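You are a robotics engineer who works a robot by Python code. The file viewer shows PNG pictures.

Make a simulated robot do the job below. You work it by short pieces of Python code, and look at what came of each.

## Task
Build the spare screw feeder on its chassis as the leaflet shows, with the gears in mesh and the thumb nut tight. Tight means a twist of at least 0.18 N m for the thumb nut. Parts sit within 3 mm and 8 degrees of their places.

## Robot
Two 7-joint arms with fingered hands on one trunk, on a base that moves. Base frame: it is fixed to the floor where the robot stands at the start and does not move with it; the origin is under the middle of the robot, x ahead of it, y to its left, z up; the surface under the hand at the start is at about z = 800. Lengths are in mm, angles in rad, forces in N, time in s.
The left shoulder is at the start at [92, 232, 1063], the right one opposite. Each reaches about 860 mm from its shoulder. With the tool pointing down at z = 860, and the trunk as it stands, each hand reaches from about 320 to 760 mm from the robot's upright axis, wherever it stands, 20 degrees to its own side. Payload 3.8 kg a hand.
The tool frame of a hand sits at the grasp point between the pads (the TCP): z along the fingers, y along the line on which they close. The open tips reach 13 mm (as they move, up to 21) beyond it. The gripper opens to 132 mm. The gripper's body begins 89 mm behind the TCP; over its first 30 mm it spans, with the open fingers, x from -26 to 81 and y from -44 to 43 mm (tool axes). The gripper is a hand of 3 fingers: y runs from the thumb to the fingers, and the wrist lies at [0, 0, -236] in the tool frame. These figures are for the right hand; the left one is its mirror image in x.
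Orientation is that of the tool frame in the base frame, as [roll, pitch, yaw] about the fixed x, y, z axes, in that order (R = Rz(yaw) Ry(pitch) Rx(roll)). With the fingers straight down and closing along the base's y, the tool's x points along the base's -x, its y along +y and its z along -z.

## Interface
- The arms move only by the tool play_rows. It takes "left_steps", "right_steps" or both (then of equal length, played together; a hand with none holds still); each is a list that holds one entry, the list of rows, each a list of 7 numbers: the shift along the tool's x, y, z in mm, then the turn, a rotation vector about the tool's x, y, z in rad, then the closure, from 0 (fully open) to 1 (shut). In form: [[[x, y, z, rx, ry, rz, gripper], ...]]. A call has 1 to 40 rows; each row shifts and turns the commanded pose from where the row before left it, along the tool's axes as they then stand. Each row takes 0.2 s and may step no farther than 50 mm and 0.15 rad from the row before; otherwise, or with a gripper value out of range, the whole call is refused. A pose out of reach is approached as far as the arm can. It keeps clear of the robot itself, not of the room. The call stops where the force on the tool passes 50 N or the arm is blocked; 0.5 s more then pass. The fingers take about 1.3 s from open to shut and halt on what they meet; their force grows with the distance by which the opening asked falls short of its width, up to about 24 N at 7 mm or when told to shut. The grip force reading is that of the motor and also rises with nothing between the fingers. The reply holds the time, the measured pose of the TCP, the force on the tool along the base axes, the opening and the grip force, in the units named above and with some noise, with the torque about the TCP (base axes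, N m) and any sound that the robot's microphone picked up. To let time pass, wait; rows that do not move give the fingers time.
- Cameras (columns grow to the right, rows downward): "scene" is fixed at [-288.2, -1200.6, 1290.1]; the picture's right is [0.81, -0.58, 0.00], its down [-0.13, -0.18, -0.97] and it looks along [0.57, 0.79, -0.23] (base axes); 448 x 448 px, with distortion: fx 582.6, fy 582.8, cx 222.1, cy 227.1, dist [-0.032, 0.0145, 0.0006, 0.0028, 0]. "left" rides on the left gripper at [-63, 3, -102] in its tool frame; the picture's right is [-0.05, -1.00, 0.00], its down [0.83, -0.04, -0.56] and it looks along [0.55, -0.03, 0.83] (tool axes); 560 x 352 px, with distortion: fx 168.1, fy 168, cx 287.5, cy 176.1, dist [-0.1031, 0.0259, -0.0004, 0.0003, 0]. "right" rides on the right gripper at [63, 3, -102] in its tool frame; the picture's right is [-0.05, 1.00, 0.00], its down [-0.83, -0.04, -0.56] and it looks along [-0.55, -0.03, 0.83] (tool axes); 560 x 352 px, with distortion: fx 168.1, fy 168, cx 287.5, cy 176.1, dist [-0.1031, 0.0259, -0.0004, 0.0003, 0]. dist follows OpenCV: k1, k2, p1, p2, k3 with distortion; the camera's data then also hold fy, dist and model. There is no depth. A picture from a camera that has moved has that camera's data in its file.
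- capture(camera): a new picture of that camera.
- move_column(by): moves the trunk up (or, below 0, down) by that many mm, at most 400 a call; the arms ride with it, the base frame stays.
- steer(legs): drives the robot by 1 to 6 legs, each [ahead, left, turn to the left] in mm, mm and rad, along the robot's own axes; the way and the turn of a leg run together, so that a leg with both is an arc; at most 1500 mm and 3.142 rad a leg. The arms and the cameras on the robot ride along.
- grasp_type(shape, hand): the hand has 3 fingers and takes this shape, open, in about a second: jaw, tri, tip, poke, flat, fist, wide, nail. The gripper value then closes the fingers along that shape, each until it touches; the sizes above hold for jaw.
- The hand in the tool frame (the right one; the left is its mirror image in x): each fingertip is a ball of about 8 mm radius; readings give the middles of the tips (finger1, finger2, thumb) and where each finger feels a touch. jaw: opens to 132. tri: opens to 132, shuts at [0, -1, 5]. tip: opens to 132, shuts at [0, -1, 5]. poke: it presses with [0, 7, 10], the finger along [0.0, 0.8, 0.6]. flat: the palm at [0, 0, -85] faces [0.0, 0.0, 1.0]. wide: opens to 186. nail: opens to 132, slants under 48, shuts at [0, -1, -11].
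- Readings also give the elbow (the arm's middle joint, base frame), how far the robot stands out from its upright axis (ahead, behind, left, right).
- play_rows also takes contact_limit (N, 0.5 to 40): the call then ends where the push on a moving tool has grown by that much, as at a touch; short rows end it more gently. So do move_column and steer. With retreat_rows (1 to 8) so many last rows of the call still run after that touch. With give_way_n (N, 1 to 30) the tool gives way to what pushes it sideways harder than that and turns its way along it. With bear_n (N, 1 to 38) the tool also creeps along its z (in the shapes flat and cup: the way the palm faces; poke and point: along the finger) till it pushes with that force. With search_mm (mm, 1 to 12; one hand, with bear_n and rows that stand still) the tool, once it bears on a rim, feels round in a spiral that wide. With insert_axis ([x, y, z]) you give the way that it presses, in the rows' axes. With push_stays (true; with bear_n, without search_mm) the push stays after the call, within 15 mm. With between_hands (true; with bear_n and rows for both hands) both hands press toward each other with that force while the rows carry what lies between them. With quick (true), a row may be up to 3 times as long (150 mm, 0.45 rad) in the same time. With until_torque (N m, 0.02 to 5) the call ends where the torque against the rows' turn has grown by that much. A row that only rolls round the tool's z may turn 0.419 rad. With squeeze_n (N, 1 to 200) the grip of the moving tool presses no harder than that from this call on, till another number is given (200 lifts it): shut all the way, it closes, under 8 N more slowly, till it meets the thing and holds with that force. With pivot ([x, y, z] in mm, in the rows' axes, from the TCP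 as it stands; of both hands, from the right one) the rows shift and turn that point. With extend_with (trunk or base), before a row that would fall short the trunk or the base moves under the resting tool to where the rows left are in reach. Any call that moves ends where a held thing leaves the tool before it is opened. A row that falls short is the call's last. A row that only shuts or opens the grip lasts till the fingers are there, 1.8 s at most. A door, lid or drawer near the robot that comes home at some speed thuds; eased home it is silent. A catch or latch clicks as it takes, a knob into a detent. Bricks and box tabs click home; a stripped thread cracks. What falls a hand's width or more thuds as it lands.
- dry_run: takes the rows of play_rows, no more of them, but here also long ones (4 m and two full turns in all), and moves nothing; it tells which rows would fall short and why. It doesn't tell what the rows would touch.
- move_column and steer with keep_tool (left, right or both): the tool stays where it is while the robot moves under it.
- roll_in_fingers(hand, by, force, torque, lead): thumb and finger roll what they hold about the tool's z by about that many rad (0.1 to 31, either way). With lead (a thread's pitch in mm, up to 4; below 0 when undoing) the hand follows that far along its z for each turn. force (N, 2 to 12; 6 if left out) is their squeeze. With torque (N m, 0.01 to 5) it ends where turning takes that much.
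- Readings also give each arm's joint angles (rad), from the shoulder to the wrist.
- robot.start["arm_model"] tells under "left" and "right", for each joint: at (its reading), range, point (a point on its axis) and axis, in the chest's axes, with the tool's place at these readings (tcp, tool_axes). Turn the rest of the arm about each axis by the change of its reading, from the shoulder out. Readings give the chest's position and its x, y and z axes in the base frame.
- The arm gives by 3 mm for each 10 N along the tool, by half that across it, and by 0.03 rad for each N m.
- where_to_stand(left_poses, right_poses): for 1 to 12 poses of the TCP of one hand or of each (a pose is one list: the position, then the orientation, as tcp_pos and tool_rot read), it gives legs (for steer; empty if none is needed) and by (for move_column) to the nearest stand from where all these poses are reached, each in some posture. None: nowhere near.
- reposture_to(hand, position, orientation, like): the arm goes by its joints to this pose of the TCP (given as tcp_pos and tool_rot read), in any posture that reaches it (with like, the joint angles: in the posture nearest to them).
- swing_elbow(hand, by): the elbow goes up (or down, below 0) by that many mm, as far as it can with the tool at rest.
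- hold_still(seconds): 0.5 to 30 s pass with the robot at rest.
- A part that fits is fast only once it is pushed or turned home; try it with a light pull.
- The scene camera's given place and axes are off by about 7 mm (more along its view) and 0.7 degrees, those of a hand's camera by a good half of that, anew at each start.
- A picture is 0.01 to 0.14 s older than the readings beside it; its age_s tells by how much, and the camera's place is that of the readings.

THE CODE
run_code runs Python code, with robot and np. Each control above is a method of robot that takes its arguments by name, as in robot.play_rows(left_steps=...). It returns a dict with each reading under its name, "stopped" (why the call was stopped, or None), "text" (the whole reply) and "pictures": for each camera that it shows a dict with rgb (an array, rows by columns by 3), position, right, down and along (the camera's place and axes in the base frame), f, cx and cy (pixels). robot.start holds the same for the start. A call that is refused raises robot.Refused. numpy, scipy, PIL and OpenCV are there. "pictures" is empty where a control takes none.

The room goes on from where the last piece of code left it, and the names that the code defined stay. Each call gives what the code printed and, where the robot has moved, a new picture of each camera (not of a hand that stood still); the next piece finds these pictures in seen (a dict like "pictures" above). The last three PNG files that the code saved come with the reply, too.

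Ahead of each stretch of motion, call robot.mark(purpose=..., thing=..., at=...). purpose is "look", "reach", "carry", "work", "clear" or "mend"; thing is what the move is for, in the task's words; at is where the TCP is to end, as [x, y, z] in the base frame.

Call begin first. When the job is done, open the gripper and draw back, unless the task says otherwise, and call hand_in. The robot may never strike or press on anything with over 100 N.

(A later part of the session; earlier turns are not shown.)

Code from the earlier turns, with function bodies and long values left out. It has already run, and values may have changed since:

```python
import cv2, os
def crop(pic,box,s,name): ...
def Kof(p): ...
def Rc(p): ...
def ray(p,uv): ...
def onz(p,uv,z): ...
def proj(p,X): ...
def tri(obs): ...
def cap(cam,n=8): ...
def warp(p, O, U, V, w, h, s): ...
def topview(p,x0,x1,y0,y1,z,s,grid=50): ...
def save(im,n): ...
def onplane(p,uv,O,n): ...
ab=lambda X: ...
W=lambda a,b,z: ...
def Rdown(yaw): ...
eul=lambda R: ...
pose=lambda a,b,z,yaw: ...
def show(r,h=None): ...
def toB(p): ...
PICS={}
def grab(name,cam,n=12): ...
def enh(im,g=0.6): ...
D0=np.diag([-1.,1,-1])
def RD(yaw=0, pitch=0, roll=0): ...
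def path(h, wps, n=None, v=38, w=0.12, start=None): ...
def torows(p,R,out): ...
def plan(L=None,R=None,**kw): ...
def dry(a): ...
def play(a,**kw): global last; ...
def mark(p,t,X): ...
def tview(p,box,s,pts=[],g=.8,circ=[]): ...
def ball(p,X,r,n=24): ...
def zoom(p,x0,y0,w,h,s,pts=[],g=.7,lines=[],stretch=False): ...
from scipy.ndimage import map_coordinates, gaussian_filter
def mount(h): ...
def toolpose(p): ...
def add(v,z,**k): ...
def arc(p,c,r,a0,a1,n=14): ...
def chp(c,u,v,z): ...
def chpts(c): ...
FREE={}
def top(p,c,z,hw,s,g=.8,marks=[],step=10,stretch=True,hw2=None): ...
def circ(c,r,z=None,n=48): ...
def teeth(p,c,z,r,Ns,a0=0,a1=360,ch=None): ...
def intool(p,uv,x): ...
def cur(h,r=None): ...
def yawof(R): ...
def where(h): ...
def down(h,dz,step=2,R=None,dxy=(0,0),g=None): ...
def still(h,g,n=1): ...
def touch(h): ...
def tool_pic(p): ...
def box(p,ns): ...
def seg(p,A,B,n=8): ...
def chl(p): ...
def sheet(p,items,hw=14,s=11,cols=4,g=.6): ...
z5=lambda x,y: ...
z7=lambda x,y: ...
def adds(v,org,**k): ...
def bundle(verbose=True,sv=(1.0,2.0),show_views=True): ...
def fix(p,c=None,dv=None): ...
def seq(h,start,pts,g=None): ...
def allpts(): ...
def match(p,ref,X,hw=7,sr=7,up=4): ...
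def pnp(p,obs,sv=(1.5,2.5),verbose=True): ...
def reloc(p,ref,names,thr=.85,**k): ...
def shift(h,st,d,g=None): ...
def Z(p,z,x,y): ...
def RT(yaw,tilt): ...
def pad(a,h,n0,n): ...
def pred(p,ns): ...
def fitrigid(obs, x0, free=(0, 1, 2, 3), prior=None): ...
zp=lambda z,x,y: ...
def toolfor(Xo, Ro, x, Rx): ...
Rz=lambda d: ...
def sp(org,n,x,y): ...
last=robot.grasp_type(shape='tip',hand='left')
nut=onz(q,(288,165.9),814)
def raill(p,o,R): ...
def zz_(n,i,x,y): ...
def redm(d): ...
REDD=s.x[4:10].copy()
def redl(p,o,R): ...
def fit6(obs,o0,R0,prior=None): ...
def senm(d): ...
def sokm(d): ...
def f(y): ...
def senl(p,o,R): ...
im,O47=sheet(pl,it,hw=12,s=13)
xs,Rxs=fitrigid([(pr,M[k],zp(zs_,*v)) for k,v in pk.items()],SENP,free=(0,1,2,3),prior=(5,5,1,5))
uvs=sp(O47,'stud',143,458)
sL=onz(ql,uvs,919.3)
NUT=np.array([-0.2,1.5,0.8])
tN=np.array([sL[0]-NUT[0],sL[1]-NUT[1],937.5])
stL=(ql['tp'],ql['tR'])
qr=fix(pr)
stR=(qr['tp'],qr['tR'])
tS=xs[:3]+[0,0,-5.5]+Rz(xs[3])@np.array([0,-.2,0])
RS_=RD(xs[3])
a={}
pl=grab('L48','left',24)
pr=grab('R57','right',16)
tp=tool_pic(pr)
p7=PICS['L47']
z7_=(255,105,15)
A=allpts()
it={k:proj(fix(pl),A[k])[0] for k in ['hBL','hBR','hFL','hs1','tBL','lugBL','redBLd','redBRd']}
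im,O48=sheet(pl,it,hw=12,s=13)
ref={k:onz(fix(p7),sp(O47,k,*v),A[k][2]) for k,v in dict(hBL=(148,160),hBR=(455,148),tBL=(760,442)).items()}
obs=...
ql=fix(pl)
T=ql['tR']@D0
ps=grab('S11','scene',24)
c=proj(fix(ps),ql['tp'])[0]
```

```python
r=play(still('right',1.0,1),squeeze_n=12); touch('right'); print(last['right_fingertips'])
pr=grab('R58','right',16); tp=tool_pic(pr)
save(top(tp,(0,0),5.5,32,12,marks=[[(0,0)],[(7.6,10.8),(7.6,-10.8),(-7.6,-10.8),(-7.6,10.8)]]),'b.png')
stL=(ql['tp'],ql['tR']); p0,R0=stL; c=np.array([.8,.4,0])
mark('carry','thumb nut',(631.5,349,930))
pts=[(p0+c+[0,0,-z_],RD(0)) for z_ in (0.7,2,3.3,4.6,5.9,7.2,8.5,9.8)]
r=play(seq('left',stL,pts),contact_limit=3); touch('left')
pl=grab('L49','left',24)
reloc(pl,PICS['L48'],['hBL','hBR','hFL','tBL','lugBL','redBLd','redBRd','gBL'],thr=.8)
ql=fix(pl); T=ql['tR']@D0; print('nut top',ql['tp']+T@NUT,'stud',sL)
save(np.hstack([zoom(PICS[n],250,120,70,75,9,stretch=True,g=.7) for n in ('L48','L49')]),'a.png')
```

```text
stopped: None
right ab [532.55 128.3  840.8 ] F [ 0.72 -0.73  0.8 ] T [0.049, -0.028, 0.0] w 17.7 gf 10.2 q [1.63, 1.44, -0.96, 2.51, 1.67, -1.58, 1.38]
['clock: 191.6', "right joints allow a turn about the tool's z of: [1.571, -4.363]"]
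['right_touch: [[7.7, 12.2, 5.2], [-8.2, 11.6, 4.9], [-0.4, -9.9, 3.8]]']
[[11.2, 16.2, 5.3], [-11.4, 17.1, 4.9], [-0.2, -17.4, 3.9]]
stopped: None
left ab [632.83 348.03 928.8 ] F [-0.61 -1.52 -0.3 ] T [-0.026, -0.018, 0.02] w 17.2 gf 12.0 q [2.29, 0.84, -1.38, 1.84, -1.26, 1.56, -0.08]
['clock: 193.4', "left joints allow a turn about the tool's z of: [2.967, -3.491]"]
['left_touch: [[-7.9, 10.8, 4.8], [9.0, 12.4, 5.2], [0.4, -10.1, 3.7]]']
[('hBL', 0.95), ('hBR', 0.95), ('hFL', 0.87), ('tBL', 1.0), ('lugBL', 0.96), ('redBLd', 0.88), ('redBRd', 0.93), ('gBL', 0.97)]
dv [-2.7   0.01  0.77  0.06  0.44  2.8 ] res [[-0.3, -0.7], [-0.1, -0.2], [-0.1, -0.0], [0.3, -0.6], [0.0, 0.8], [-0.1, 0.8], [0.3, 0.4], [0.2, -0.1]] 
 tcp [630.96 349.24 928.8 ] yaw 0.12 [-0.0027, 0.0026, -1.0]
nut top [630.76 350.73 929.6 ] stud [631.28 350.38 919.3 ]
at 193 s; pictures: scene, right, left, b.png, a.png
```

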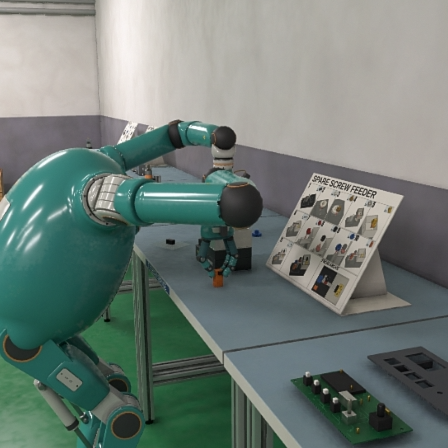

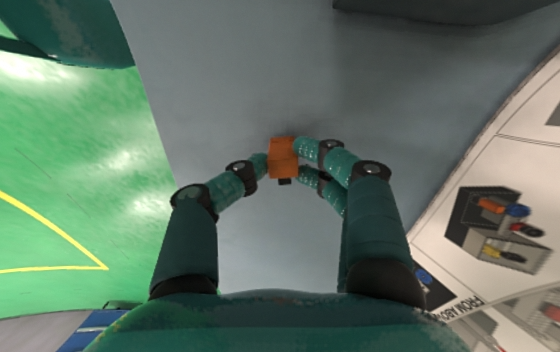

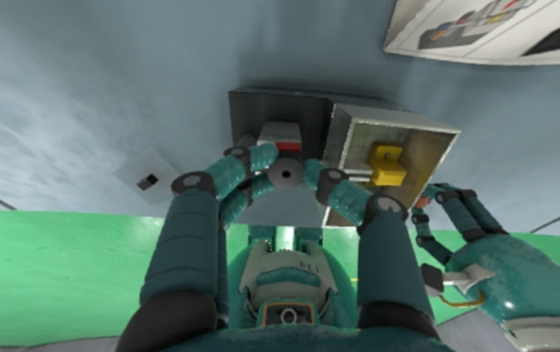

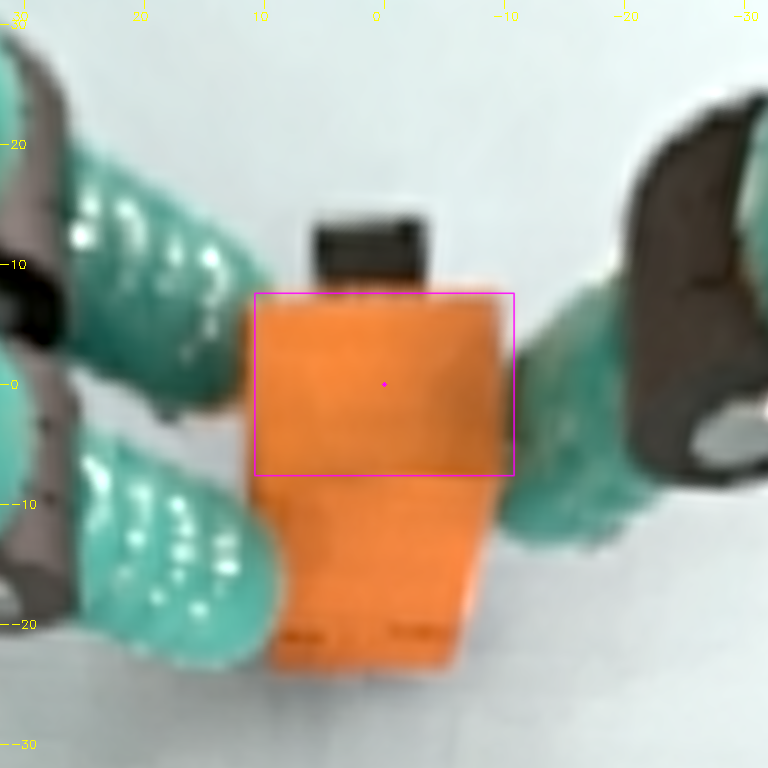

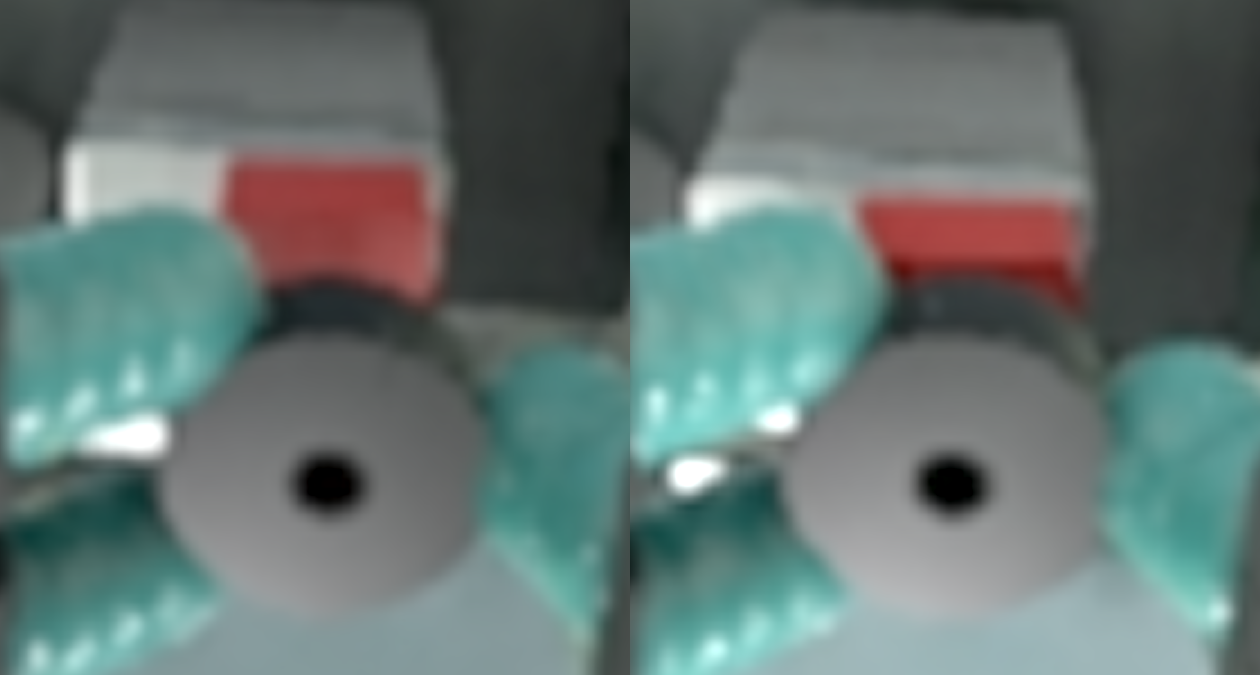

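```python
stL=(ql['tp'],ql['tR']); p0,R0=stL; c=np.array([.1,-.35,0])
pts=[(p0+c+[0,0,-z_],R0) for z_ in (1,2,3,4,5,6,7,8,9)]
r=play(seq('left',stL,pts),contact_limit=3); touch('left')
pl=grab('L50','left',24)
reloc(pl,PICS['L49'],['hBL','hBR','hFL','tBL','lugBL','redBLd','redBRd','gBL'],thr=.8)
ql=fix(pl); T=ql['tR']@D0; print('nut top',ql['tp']+T@NUT,'stud',sL)
save(np.hstack([zoom(PICS[n],250,120,70,75,9,stretch=True,g=.7) for n in ('L49','L50')]),'a.png')
```

```text
stopped: stopped in row 4 (left hand): the force on the tool changed by as much as was asked; the commanded pose now lies on the row's line, as far along as the tool got
left ab [631.9  348.39 927.2 ] F [-0.81 -0.44  1.5 ] T [0.025, 0.059, 0.02] w 17.5 gf 12.1 q [2.29, 0.84, -1.38, 1.84, -1.26, 1.56, -0.07]
['clock: 194.7', "left joints allow a turn about the tool's z of: [2.967, -3.491]", "stopped in row 4 (left hand): the force on the tool changed by as much as was asked; the commanded pose now lies on the row's line, as far along as the tool got"]
['left_touch: [[-8.1, 11.2, 5.4], [9.3, 12.1, 4.6], [0.5, -10.7, 3.9]]']
[('hBL', 0.99), ('hBR', 0.94), ('hFL', 0.99), ('tBL', 1.0), ('lugBL', 0.99), ('redBLd', 0.9), ('redBRd', 0.99), ('gBL', 0.98)]
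dv [-0.81  0.04  1.29 -1.38 -0.62  0.65] res [[-0.1, 0.0], [0.1, 0.1], [-0.1, -0.0], [0.2, 0.0], [0.2, 0.3], [-0.4, 0.3], [0.0, -0.2], [0.0, -0.4]] 
 tcp [630.87 348.98 927.44] yaw 0.15 [-0.002, 0.0044, -1.0]
nut top [630.67 350.47 928.24] stud [631.28 350.38 919.3 ]
at 195 s; pictures: scene, a.png
```

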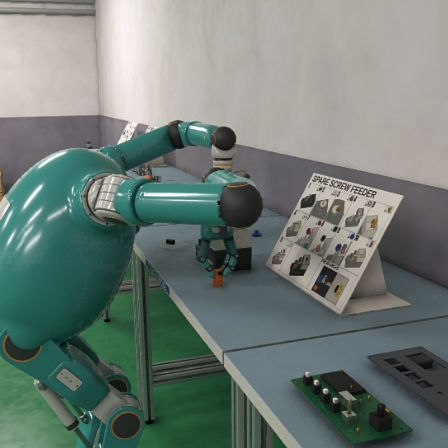

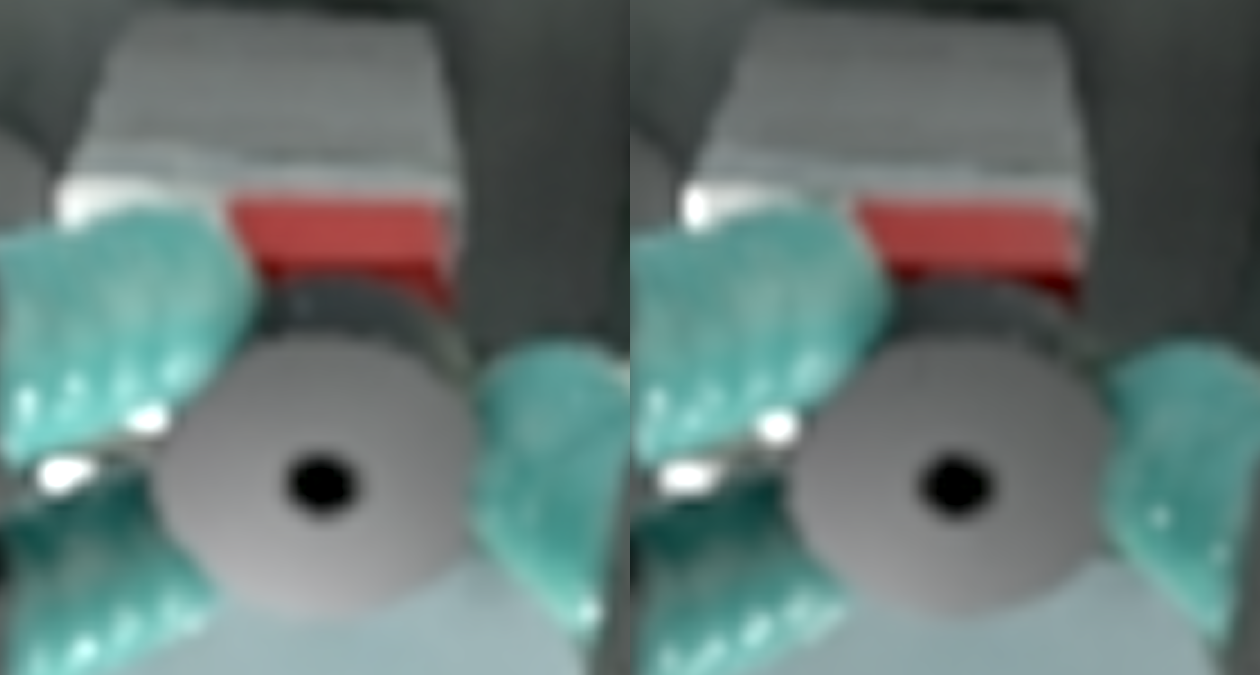

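```python
mark('work','thumb nut',(631,349,924))
r=robot.roll_in_fingers(hand='left',by=6.3,force=6,torque=0.25,lead=1.25); last=r; show(r,'left'); print([l for l in r['text'].split('\n') if not l.startswith(('right_','trunk','robot x','stands','chest'))])
pl=grab('L51','left',24)
reloc(pl,PICS['L50'],['hBL','hBR','hFL','tBL','lugBL','redBLd','redBRd','gBL'],thr=.8)
save(np.hstack([zoom(PICS[n],250,120,70,75,9,stretch=True,g=.7) for n in ('L50','L51')]),'a.png')
def hole(p):
    g_=p['rgbf'].mean(2)[160:190,272:300]; y_,x_=np.unravel_index(gaussian_filter(g_,1.5).argmin(),g_.shape)
    yy,xx=np.mgrid[:g_.shape[0],:g_.shape[1]]; m=(np.hypot(yy-y_,xx-x_)<6.5); ring=np.median(g_[(np.hypot(yy-y_,xx-x_)<8)&~m]); w_=np.clip(.8*ring-g_,0,None)*m
    return np.array([272+(w_*xx).sum()/w_.sum(),160+(w_*yy).sum()/w_.sum()])
def nutz(p):
    q=fix(p); d=ray(q,hole(p))[0]; o=q['position']; t=(AX-o[0])/d[0]; return o+t*d
AX=onz(fix(PICS['L50']),hole(PICS['L50']),928.2)[0]
for n in ('L49','L50','L51'): print(n,hole(PICS[n]),nutz(PICS[n]))
```

```text
stopped: None
left ab [631.41 350.12 926.5 ] F [-0.88  0.17  0.7 ] T [0.029, 0.008, -0.01] w 23.8 gf 0.1 q [2.06, 0.78, -1.09, 1.84, -1.4, 1.76, -0.05]
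['clock: 222.3', 'left_tcp_pos: [702.6, 166.2, 926.5]', 'left_tool_rot: [-3.139, -0.008, 2.839]', 'left_force: [-0.8, 0.4, 0.7]', 'left_mean force: [0.1, 0.0, -0.11]', 'left_ft_torque: [0.03, 0.0, -0.01]', 'left_grip_width: 23.8', 'left_grasp_force: 0.1', 'left_shape: tip', 'left_fingertips: [[-12.1, 21.0, 6.3], [12.6, 20.5, 4.5], [0.6, -22.6, 5.6]]', 'left_joint angles: [2.065, 0.775, -1.094, 1.841, -1.405, 1.765, -0.052]', 'left_elbow: [745.4, 453.7, 1096.3]', 'fingers rolled: 6.301', 'strokes: 4']
[('hBL', 0.96), ('hBR', 0.9), ('hFL', 0.98), ('tBL', 1.0), ('lugBL', 0.85), ('redBLd', 0.77), ('redBRd', 0.98), ('gBL', 0.96)]
dv [-0.76  0.2   0.31  2.08  0.59  1.79] res [[0.3, -0.1], [-0.2, -0.5], [-0.1, -0.2], [0.2, -0.3], [-0.9, 2.2], [0.1, 0.0], [0.3, 0.4]] 
 tcp [630.16 350.74 926.9 ] yaw -1.46 [-0.0052, -0.0003, -1.0]
L49 [285.82 173.72] [630.56 351.14 929.19]
L50 [286.37 173.92] [630.56 350.49 928.2 ]
L51 [288.79 173.52] [630.56 350.59 928.13]
at 222 s; pictures: scene, left, a.png
```

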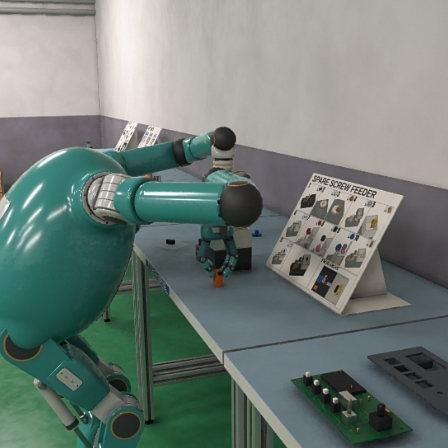

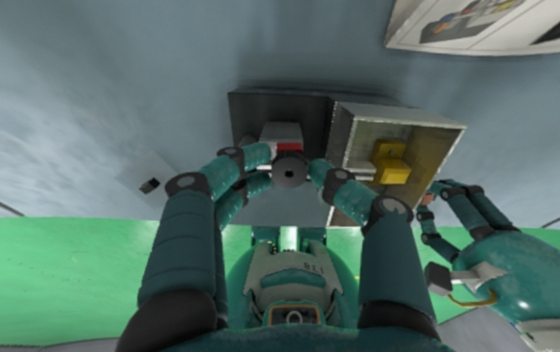

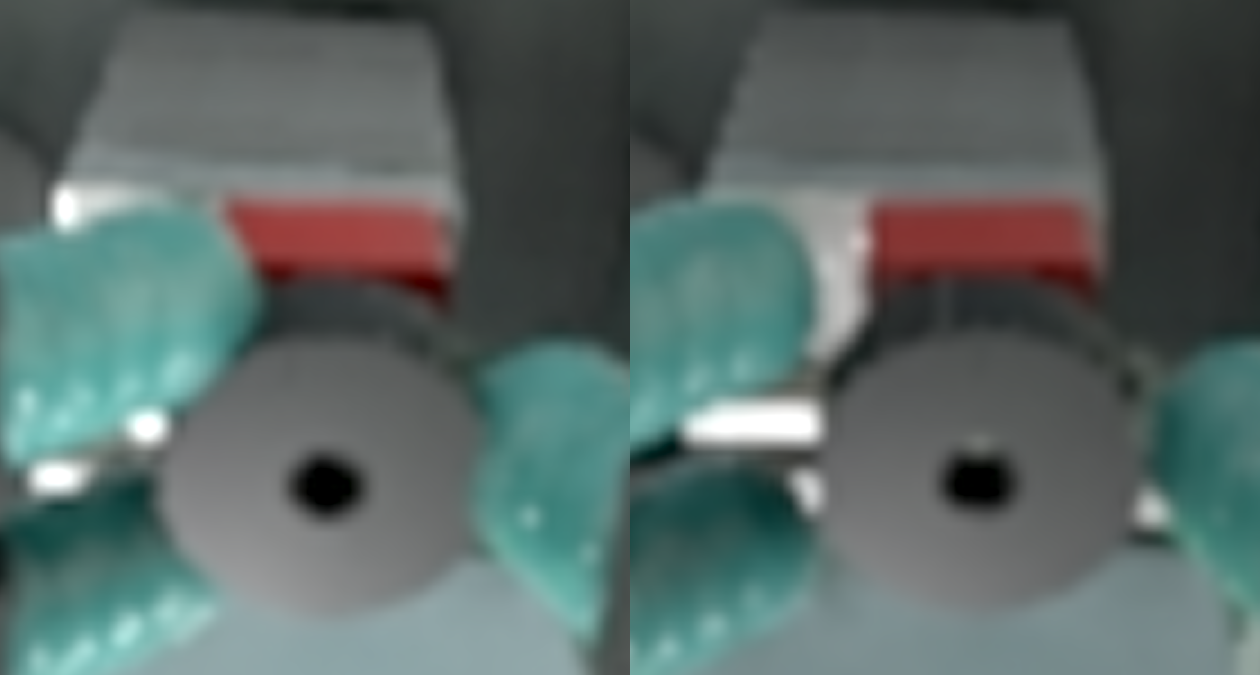

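```python
for n in ('L27','L28','L29','L30','L31','L36','L46','L48'):
    p=PICS[n]; print(n,hole(p).round(2),fix(p)['tp'].round(1))
ims=[zoom(PICS[n],250,120,70,75,6,stretch=True,g=.7) for n in ('L27','L28','L29')]
save(np.hstack(ims),'a.png')
print(nut)
ims=[]
for n,p in PICS.items():
    if p['cam']=='scene' or n[0]=='L' and int(n[1:].rstrip('b'))>27: continue
    if n[0]=='R' and int(n[1:].rstrip('b'))>20: continue
    q=fix(p); X=np.array([nut[0],nut[1],808]); d=X-q['position']
    if d@q['along']>0.45*np.linalg.norm(d) and np.linalg.norm(d)<400:
        uv=proj(q,X)[0]
        if 20<uv[0]<540 and 20<uv[1]<332:
            print(n,uv.round(),np.linalg.norm(d).round(),'elev',np.degrees(np.arcsin(-d[2]/np.linalg.norm(d))).round())
            c=np.array([nut[0],nut[1],0]); L=[proj(q,circ(c,13,z_)) for z_ in (816.5,)]+[proj(q,circ(c,9,800.5))]
            t=zoom(p,int(uv[0])-20,int(uv[1])-20,40,40,8,stretch=True,lines=L); cv2.putText(t,n,(4,14),0,.5,(255,255,0),1); ims.append(t)
while len(ims)%4: ims.append(np.zeros_like(ims[0]))
save(np.vstack([np.hstack(ims[i:i+4]) for i in range(0,len(ims),4)]),'b.png')
```

```text
L27 [288.06 166.22] [561.1 703.2 823.3]
L28 [287.87 173.13] [562.  702.4 814.6]
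L29 [286.09 173.64] [600.4 487.6 913.6]
L30 [286.09 173.64] [600.4 487.7 913.6]
L31 [285.94 173.68] [600.4 488.  914. ]
L36 [286.7  173.53] [600.5 487.9 913.3]
L46 [286.54 173.63] [600.4 487.8 913.6]
L48 [286.56 173.64] [630.7 348.5 937.3]
[561.47 703.55 814.  ]
L25 [283. 135.] 174.0 elev 70.0
L26 [283. 135.] 174.0 elev 70.0
L27 [288. 162.] 132.0 elev 61.0
at 222 s; pictures: a.png, b.png
```

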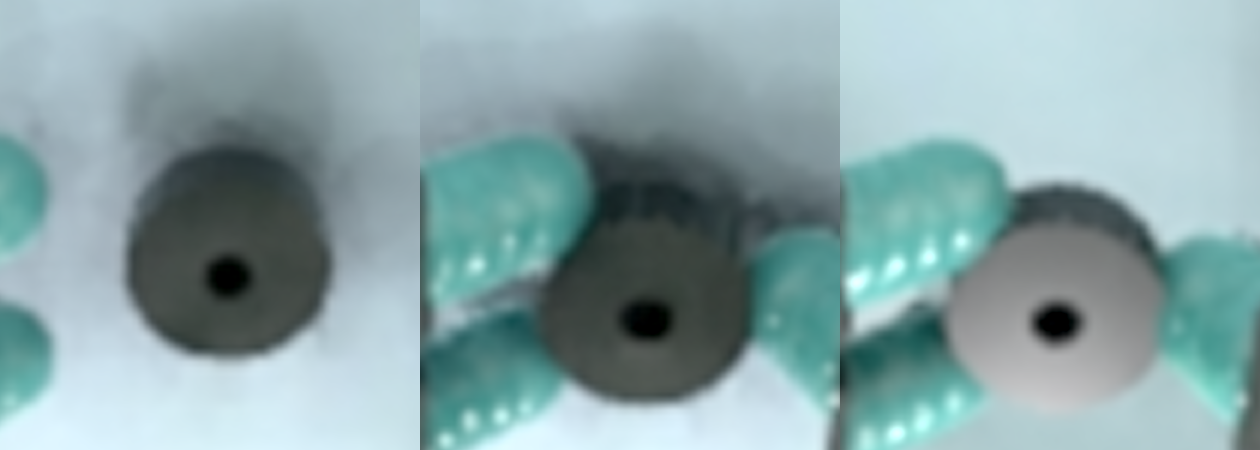

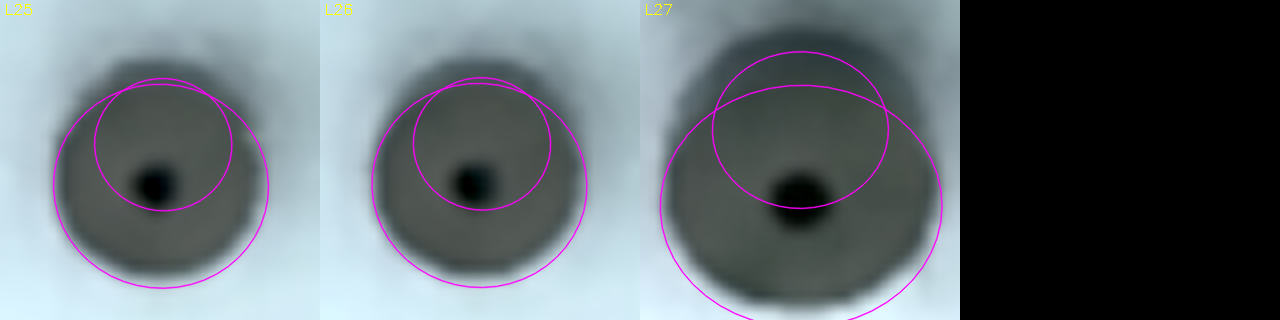

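```python
r=robot.roll_in_fingers(hand='left',by=19,force=8,torque=0.25,lead=0.4); last=r; show(r); print([l for l in r['text'].split('\n') if not l.startswith(('right_','trunk','robot x','stands','chest'))])
pl=grab('L52','left',24)
reloc(pl,PICS['L51'],['hBL','hBR','hFL','tBL','lugBL','redBLd','redBRd','gBL'],thr=.8)
save(np.hstack([zoom(PICS[n],250,120,70,75,9,stretch=True,g=.7) for n in ('L51','L52')]),'a.png')
print(hole(pl),nutz(pl))
```

```text
stopped: None
left ab [632.83 353.22 923.3 ] F [ 0.6  -0.66  0.  ] T [-0.002, -0.032, 0.02] w 21.1 gf 0.1 q [1.92, 0.69, -0.9, 1.82, -1.51, 1.94, -2.67]
right ab [532.52 129.53 840.1 ] F [-0.39 -0.11 -0.2 ] T [-0.033, -0.03, 0.0] w 17.7 gf 11.7 q [1.62, 1.43, -0.97, 2.51, 1.66, -1.57, 1.38]
['clock: 284.5', 'left_tcp_pos: [704.8, 168.8, 923.3]', 'left_tool_rot: [-3.134, 0.022, 0.217]', 'left_force: [0.4, -0.8, 0.0]', 'left_mean force: [0.25, -0.09, -0.09]', 'left_ft_torque: [-0.01, -0.03, 0.02]', 'left_grip_width: 21.1', 'left_grasp_force: 0.1', 'left_shape: tip', 'left_fingertips: [[-12.0, 18.6, 4.8], [11.9, 16.8, 4.7], [0.3, -21.1, 3.7]]', 'left_joint angles: [1.916, 0.691, -0.895, 1.824, -1.506, 1.939, -2.669]', 'left_elbow: [748.8, 442.1, 1051.2]', 'fingers rolled: 18.326', 'strokes: 8']
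[('hBL', 0.55), ('hBR', 0.51), ('hFL', 0.87), ('tBL', 0.82), ('lugBL', 0.14), ('redBLd', 0.47), ('redBRd', 0.35), ('gBL', 0.66)]
dv [ 0.04 -2.39  0.78  2.12  0.92  8.17] res [[-0.3, -0.0], [7.8, 0.0]] 
 tcp [632.52 351.86 925.41] yaw -151.34 [-0.0265, -0.002, -0.9996]
[288.62 171.36] [630.56 350.68 926.91]
at 285 s; pictures: scene, left, a.png
```

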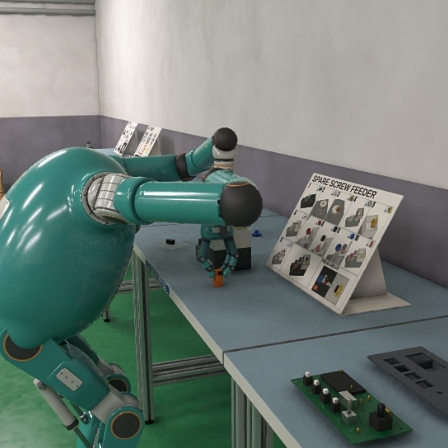

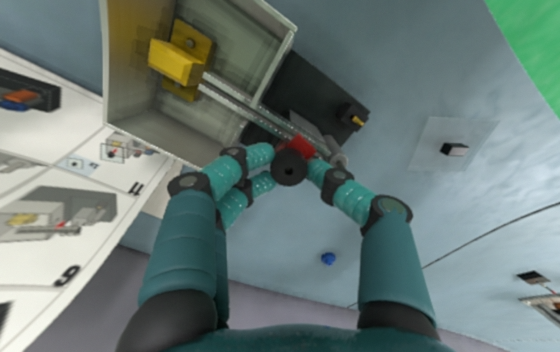

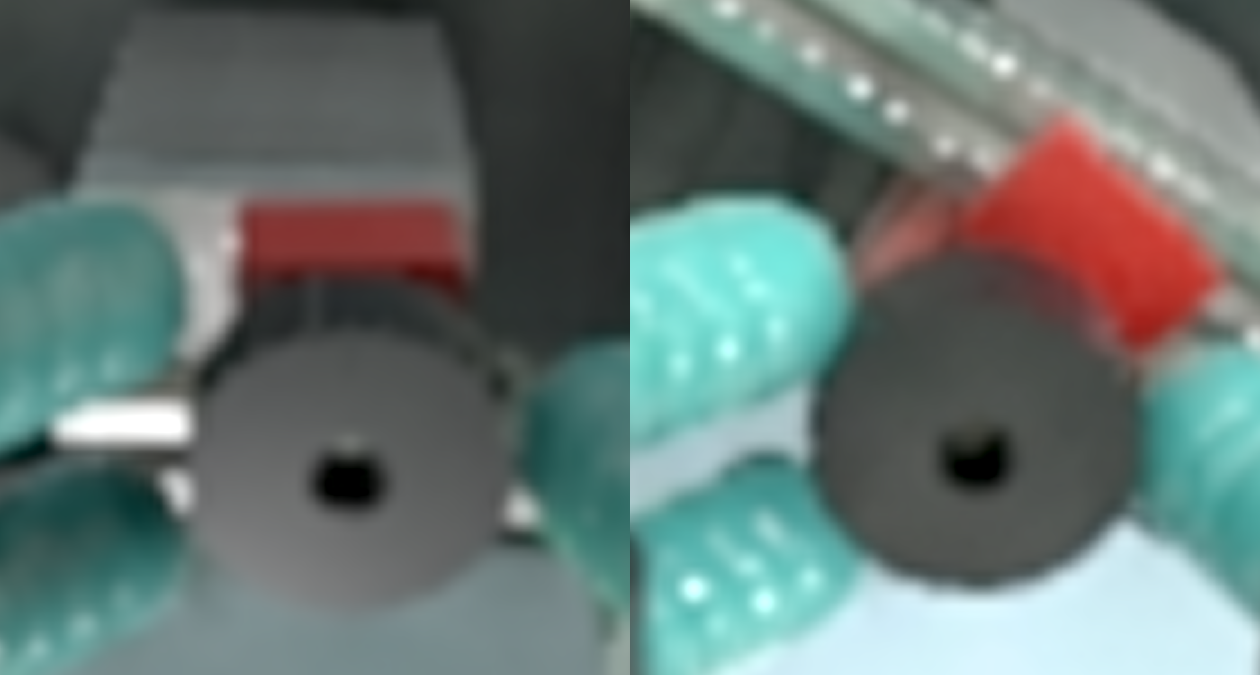

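```python
print(r['text']); print([k for k in r.keys()])
pl['dv']=None
A=allpts()
it={k:proj(fix(pl),A[k])[0] for k in ['hFL','hs1','hs2','post','tFL','railF2','railF1','stud']}
im,O52=sheet(pl,it,hw=12,s=13); save(im,'a.png')
save(zoom(pl,250,120,80,80,12,stretch=True,g=.5),'b.png')
```

```text
clock: 284.5
left_tcp_pos: [704.8, 168.8, 923.3]
left_tool_rot: [-3.134, 0.022, 0.217]
left_force: [0.4, -0.8, 0.0]
left_mean force: [0.25, -0.09, -0.09]
left_ft_torque: [-0.01, -0.03, 0.02]
left_grip_width: 21.1
left_grasp_force: 0.1
left_shape: tip
left_fingertips: [[-12.0, 18.6, 4.8], [11.9, 16.8, 4.7], [0.3, -21.1, 3.7]]
left_joint angles: [1.916, 0.691, -0.895, 1.824, -1.506, 1.939, -2.669]
left_elbow: [748.8, 442.1, 1051.2]
right_tcp_pos: [547.7, -19.4, 840.1]
right_tool_rot: [-3.139, 0.001, 1.397]
right_force: [-0.4, 0.0, -0.2]
right_mean force: [-0.04, 0.04, -0.1]
right_ft_torque: [-0.04, -0.02, 0.0]
right_grip_width: 17.7
right_grasp_force: 11.7
right_shape: jaw
right_fingertips: [[11.2, 16.2, 5.3], [-12.1, 16.6, 3.9], [-0.3, -17.6, 3.8]]
right_touch: [[8.5, 12.3, 4.9], [-8.1, 11.8, 3.9], [-0.4, -10.4, 4.0]]
right_joint angles: [1.625, 1.431, -0.97, 2.506, 1.662, -1.574, 1.375]
right_elbow: [413.6, -284.8, 1072.1]
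trunk travel left (down, up): [-356.0, 126.0]
robot x, y, heading: [276.1, 264.9, -0.269]
stands out: [494.0, 280.0, 360.0, 561.0]
chest position: [318.5, 254.9, 1055.4]
chest axes: [[0.8465, -0.2339, -0.4783], [0.2663, 0.9639, 0.0], [0.461, -0.1274, 0.8782]]
fingers rolled: 18.326
strokes: 8
['stopped', 'text', 'clock', 'left_tcp_pos', 'left_tool_rot', 'left_force', 'left_mean force', 'left_ft_torque', 'left_grip_width', 'left_grasp_force', 'left_shape', 'left_fingertips', 'left_joint angles', 'left_elbow', 'right_tcp_pos', 'right_tool_rot', 'right_force', 'right_mean force', 'right_ft_torque', 'right_grip_width', 'right_grasp_force', 'right_shape', 'right_fingertips', 'right_touch', 'right_joint angles', 'right_elbow', 'trunk travel left (down, up)', 'robot x, y, heading', 'stands out', 'chest position', 'chest axes', 'fingers rolled', 'strokes', 'pictures']
at 285 s; pictures: a.png, b.png
```

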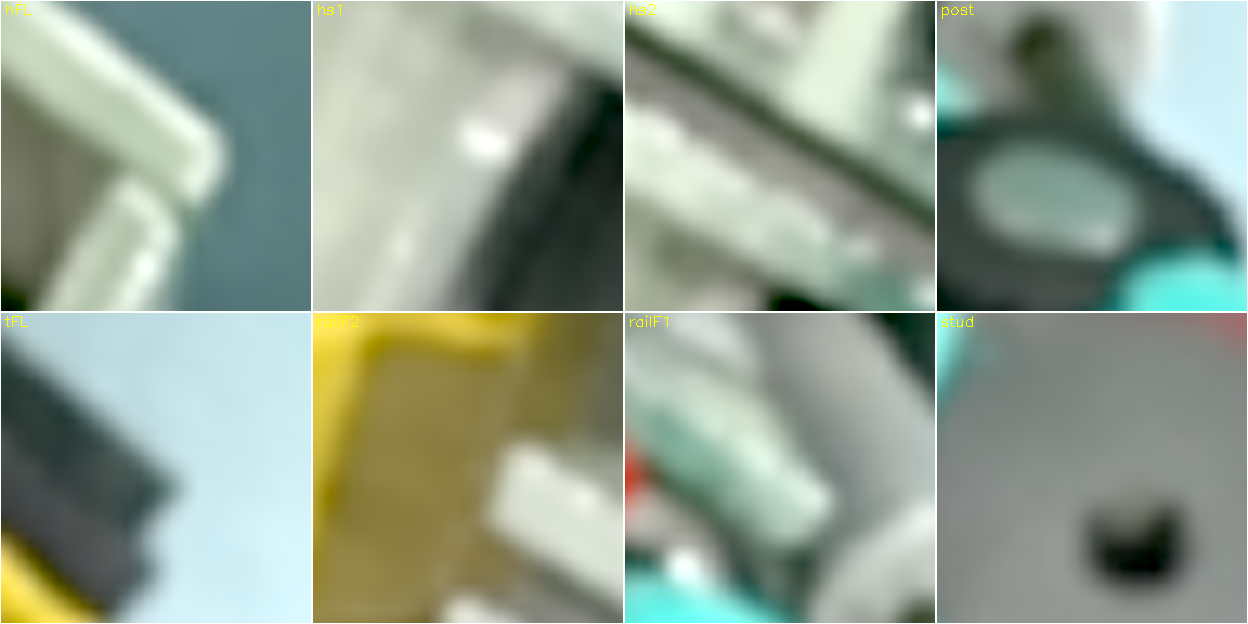

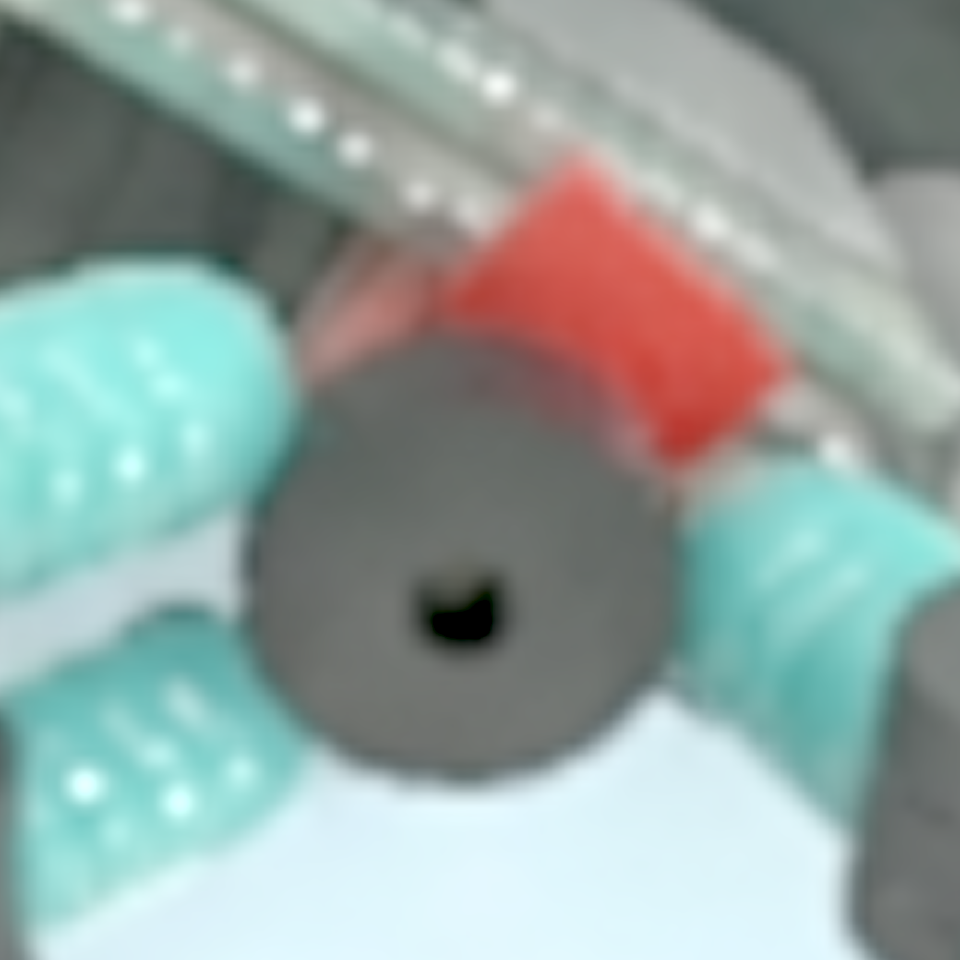

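```python
obs=[(A['hFL'],sp(O52,'hFL',235,150)),(A['hs1'],sp(O52,'hs1',506,150)),(A['hs2'],sp(O52,'hs2',848,143)),(A['tFL'],sp(O52,'tFL',183,488)),(A['railF2'],sp(O52,'railF2',511,440)),(A['railF1'],sp(O52,'railF1',838,497))]
pnp(pl,obs); ql=fix(pl)
uvh=zp((250,120,12),461,609)
for z_ in (922,923,924,925,926,927): print(z_,onz(ql,uvh,z_))
print('nose',onz(ql,zp((250,120,12),588,152),909.3),onz(ql,zp((250,120,12),794,366),909.3))
tl_=tool_pic(pl)
for z_ in (-2,0,2): print(z_,onz(tl_,uvh,z_))
print(tri([(ql,uvh),(fix(PICS['L51']),hole(PICS['L51']))]))
save(top(pl,(628,350),924.5,24,18,g=.5,marks=[circ((631.2,350.4,0),13),circ((631.2,350.4,0),3)]),'a.png')
```

```text
dv [ 1.41 -1.98 -1.42 -0.87  1.53 11.69] res [[0.3, -0.4], [0.7, 0.1], [-1.1, 0.3], [0.3, -0.2], [0.0, 0.9], [-0.9, -1.2]] 
 tcp [633.89 352.27 923.2 ] yaw -151.14 [-0.027, -0.005, -0.9996]
922 [632.93 351.6  922.  ]
923 [632.44 351.27 923.  ]
924 [631.95 350.95 924.  ]
925 [631.46 350.62 925.  ]
926 [630.97 350.29 926.  ]
927 [630.48 349.97 927.  ]
nose [608.89 345.75 909.3 ] [613.53 364.23 909.3 ]
-2 [ 0.66  0.1  -2.  ]
0 [1.91 0.18 0.  ]
2 [3.15 0.27 2.  ]
(array([630.22, 350.21, 927.37]), [0.5602743766102778, 0.5214301444923687])
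at 285 s; pictures: a.png
```

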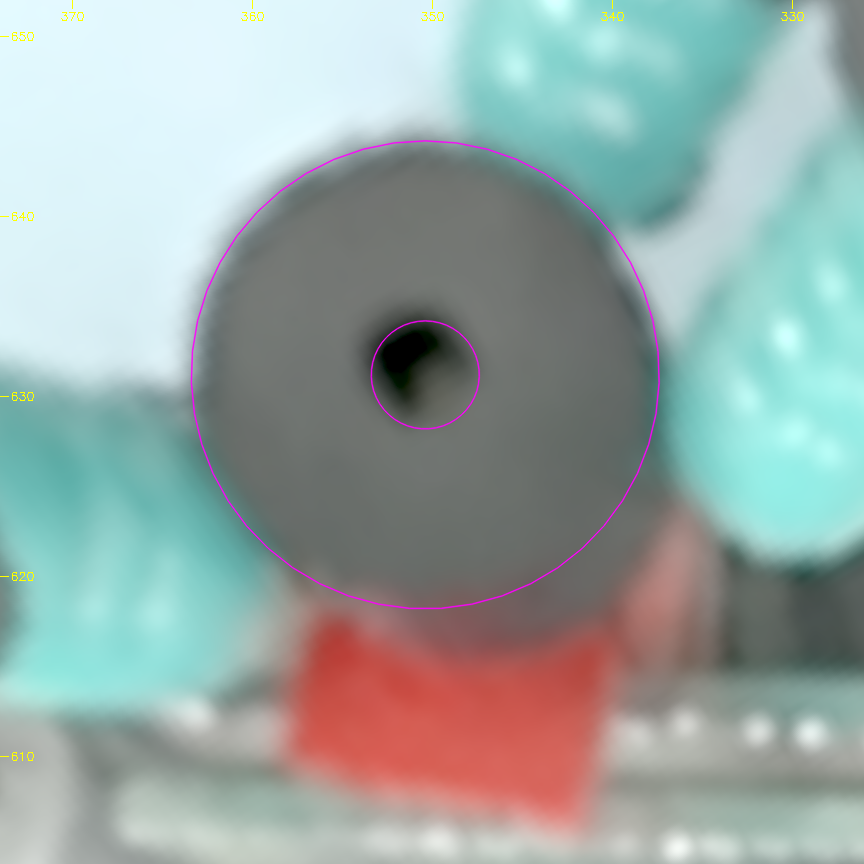

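```python
pl=grab('L53','left',40)
reloc(pl,PICS['L52'],['hFL','hs1','hs2','tFL','railF2','railF1'],thr=.8)
zb=(262,122,18)
save(zoom(pl,zb[0],zb[1],70,50,18,stretch=True,g=.7),'a.png')
cl=[np.array([[616.3+.0204*(b_-350.3)+o_,b_] for b_ in (272,378)]) for o_ in (-6.25,0,6.25)]
M=redm(REDD)
def rbox(yaw,o=(631.3,350.5,909.3)): return np.array([np.array(o)+Rz(yaw)@np.array(M[k]) for k in ('bL','bR','nR','nL')])
save(np.vstack([top(pl,(618,350),901.5,22,12,hw2=45,marks=cl),top(pl,(618,350),909.3,22,12,hw2=45,marks=[rbox(167)])]),'b.png')
save(zoom(pl,zb[0],zb[1],70,50,18,stretch=True,g=.7,lines=redl(pl,np.array([631.3,350.5,909.3]),Rz(167))),'c.png')
```

```text
[('hFL', 1.0), ('hs1', 1.0), ('hs2', 1.0), ('tFL', 1.0), ('railF2', 1.0), ('railF1', 1.0)]
dv [ 1.53 -2.15 -1.41 -0.26  1.03  8.03] res [[-0.1, 0.0], [0.1, 0.1], [-0.2, -0.0], [0.1, -0.3], [0.0, 0.2], [0.1, -0.2]] 
 tcp [634.01 352.1  923.22] yaw -151.35 [-0.0265, -0.0043, -0.9996]
at 285 s; pictures: a.png, b.png, c.png
```

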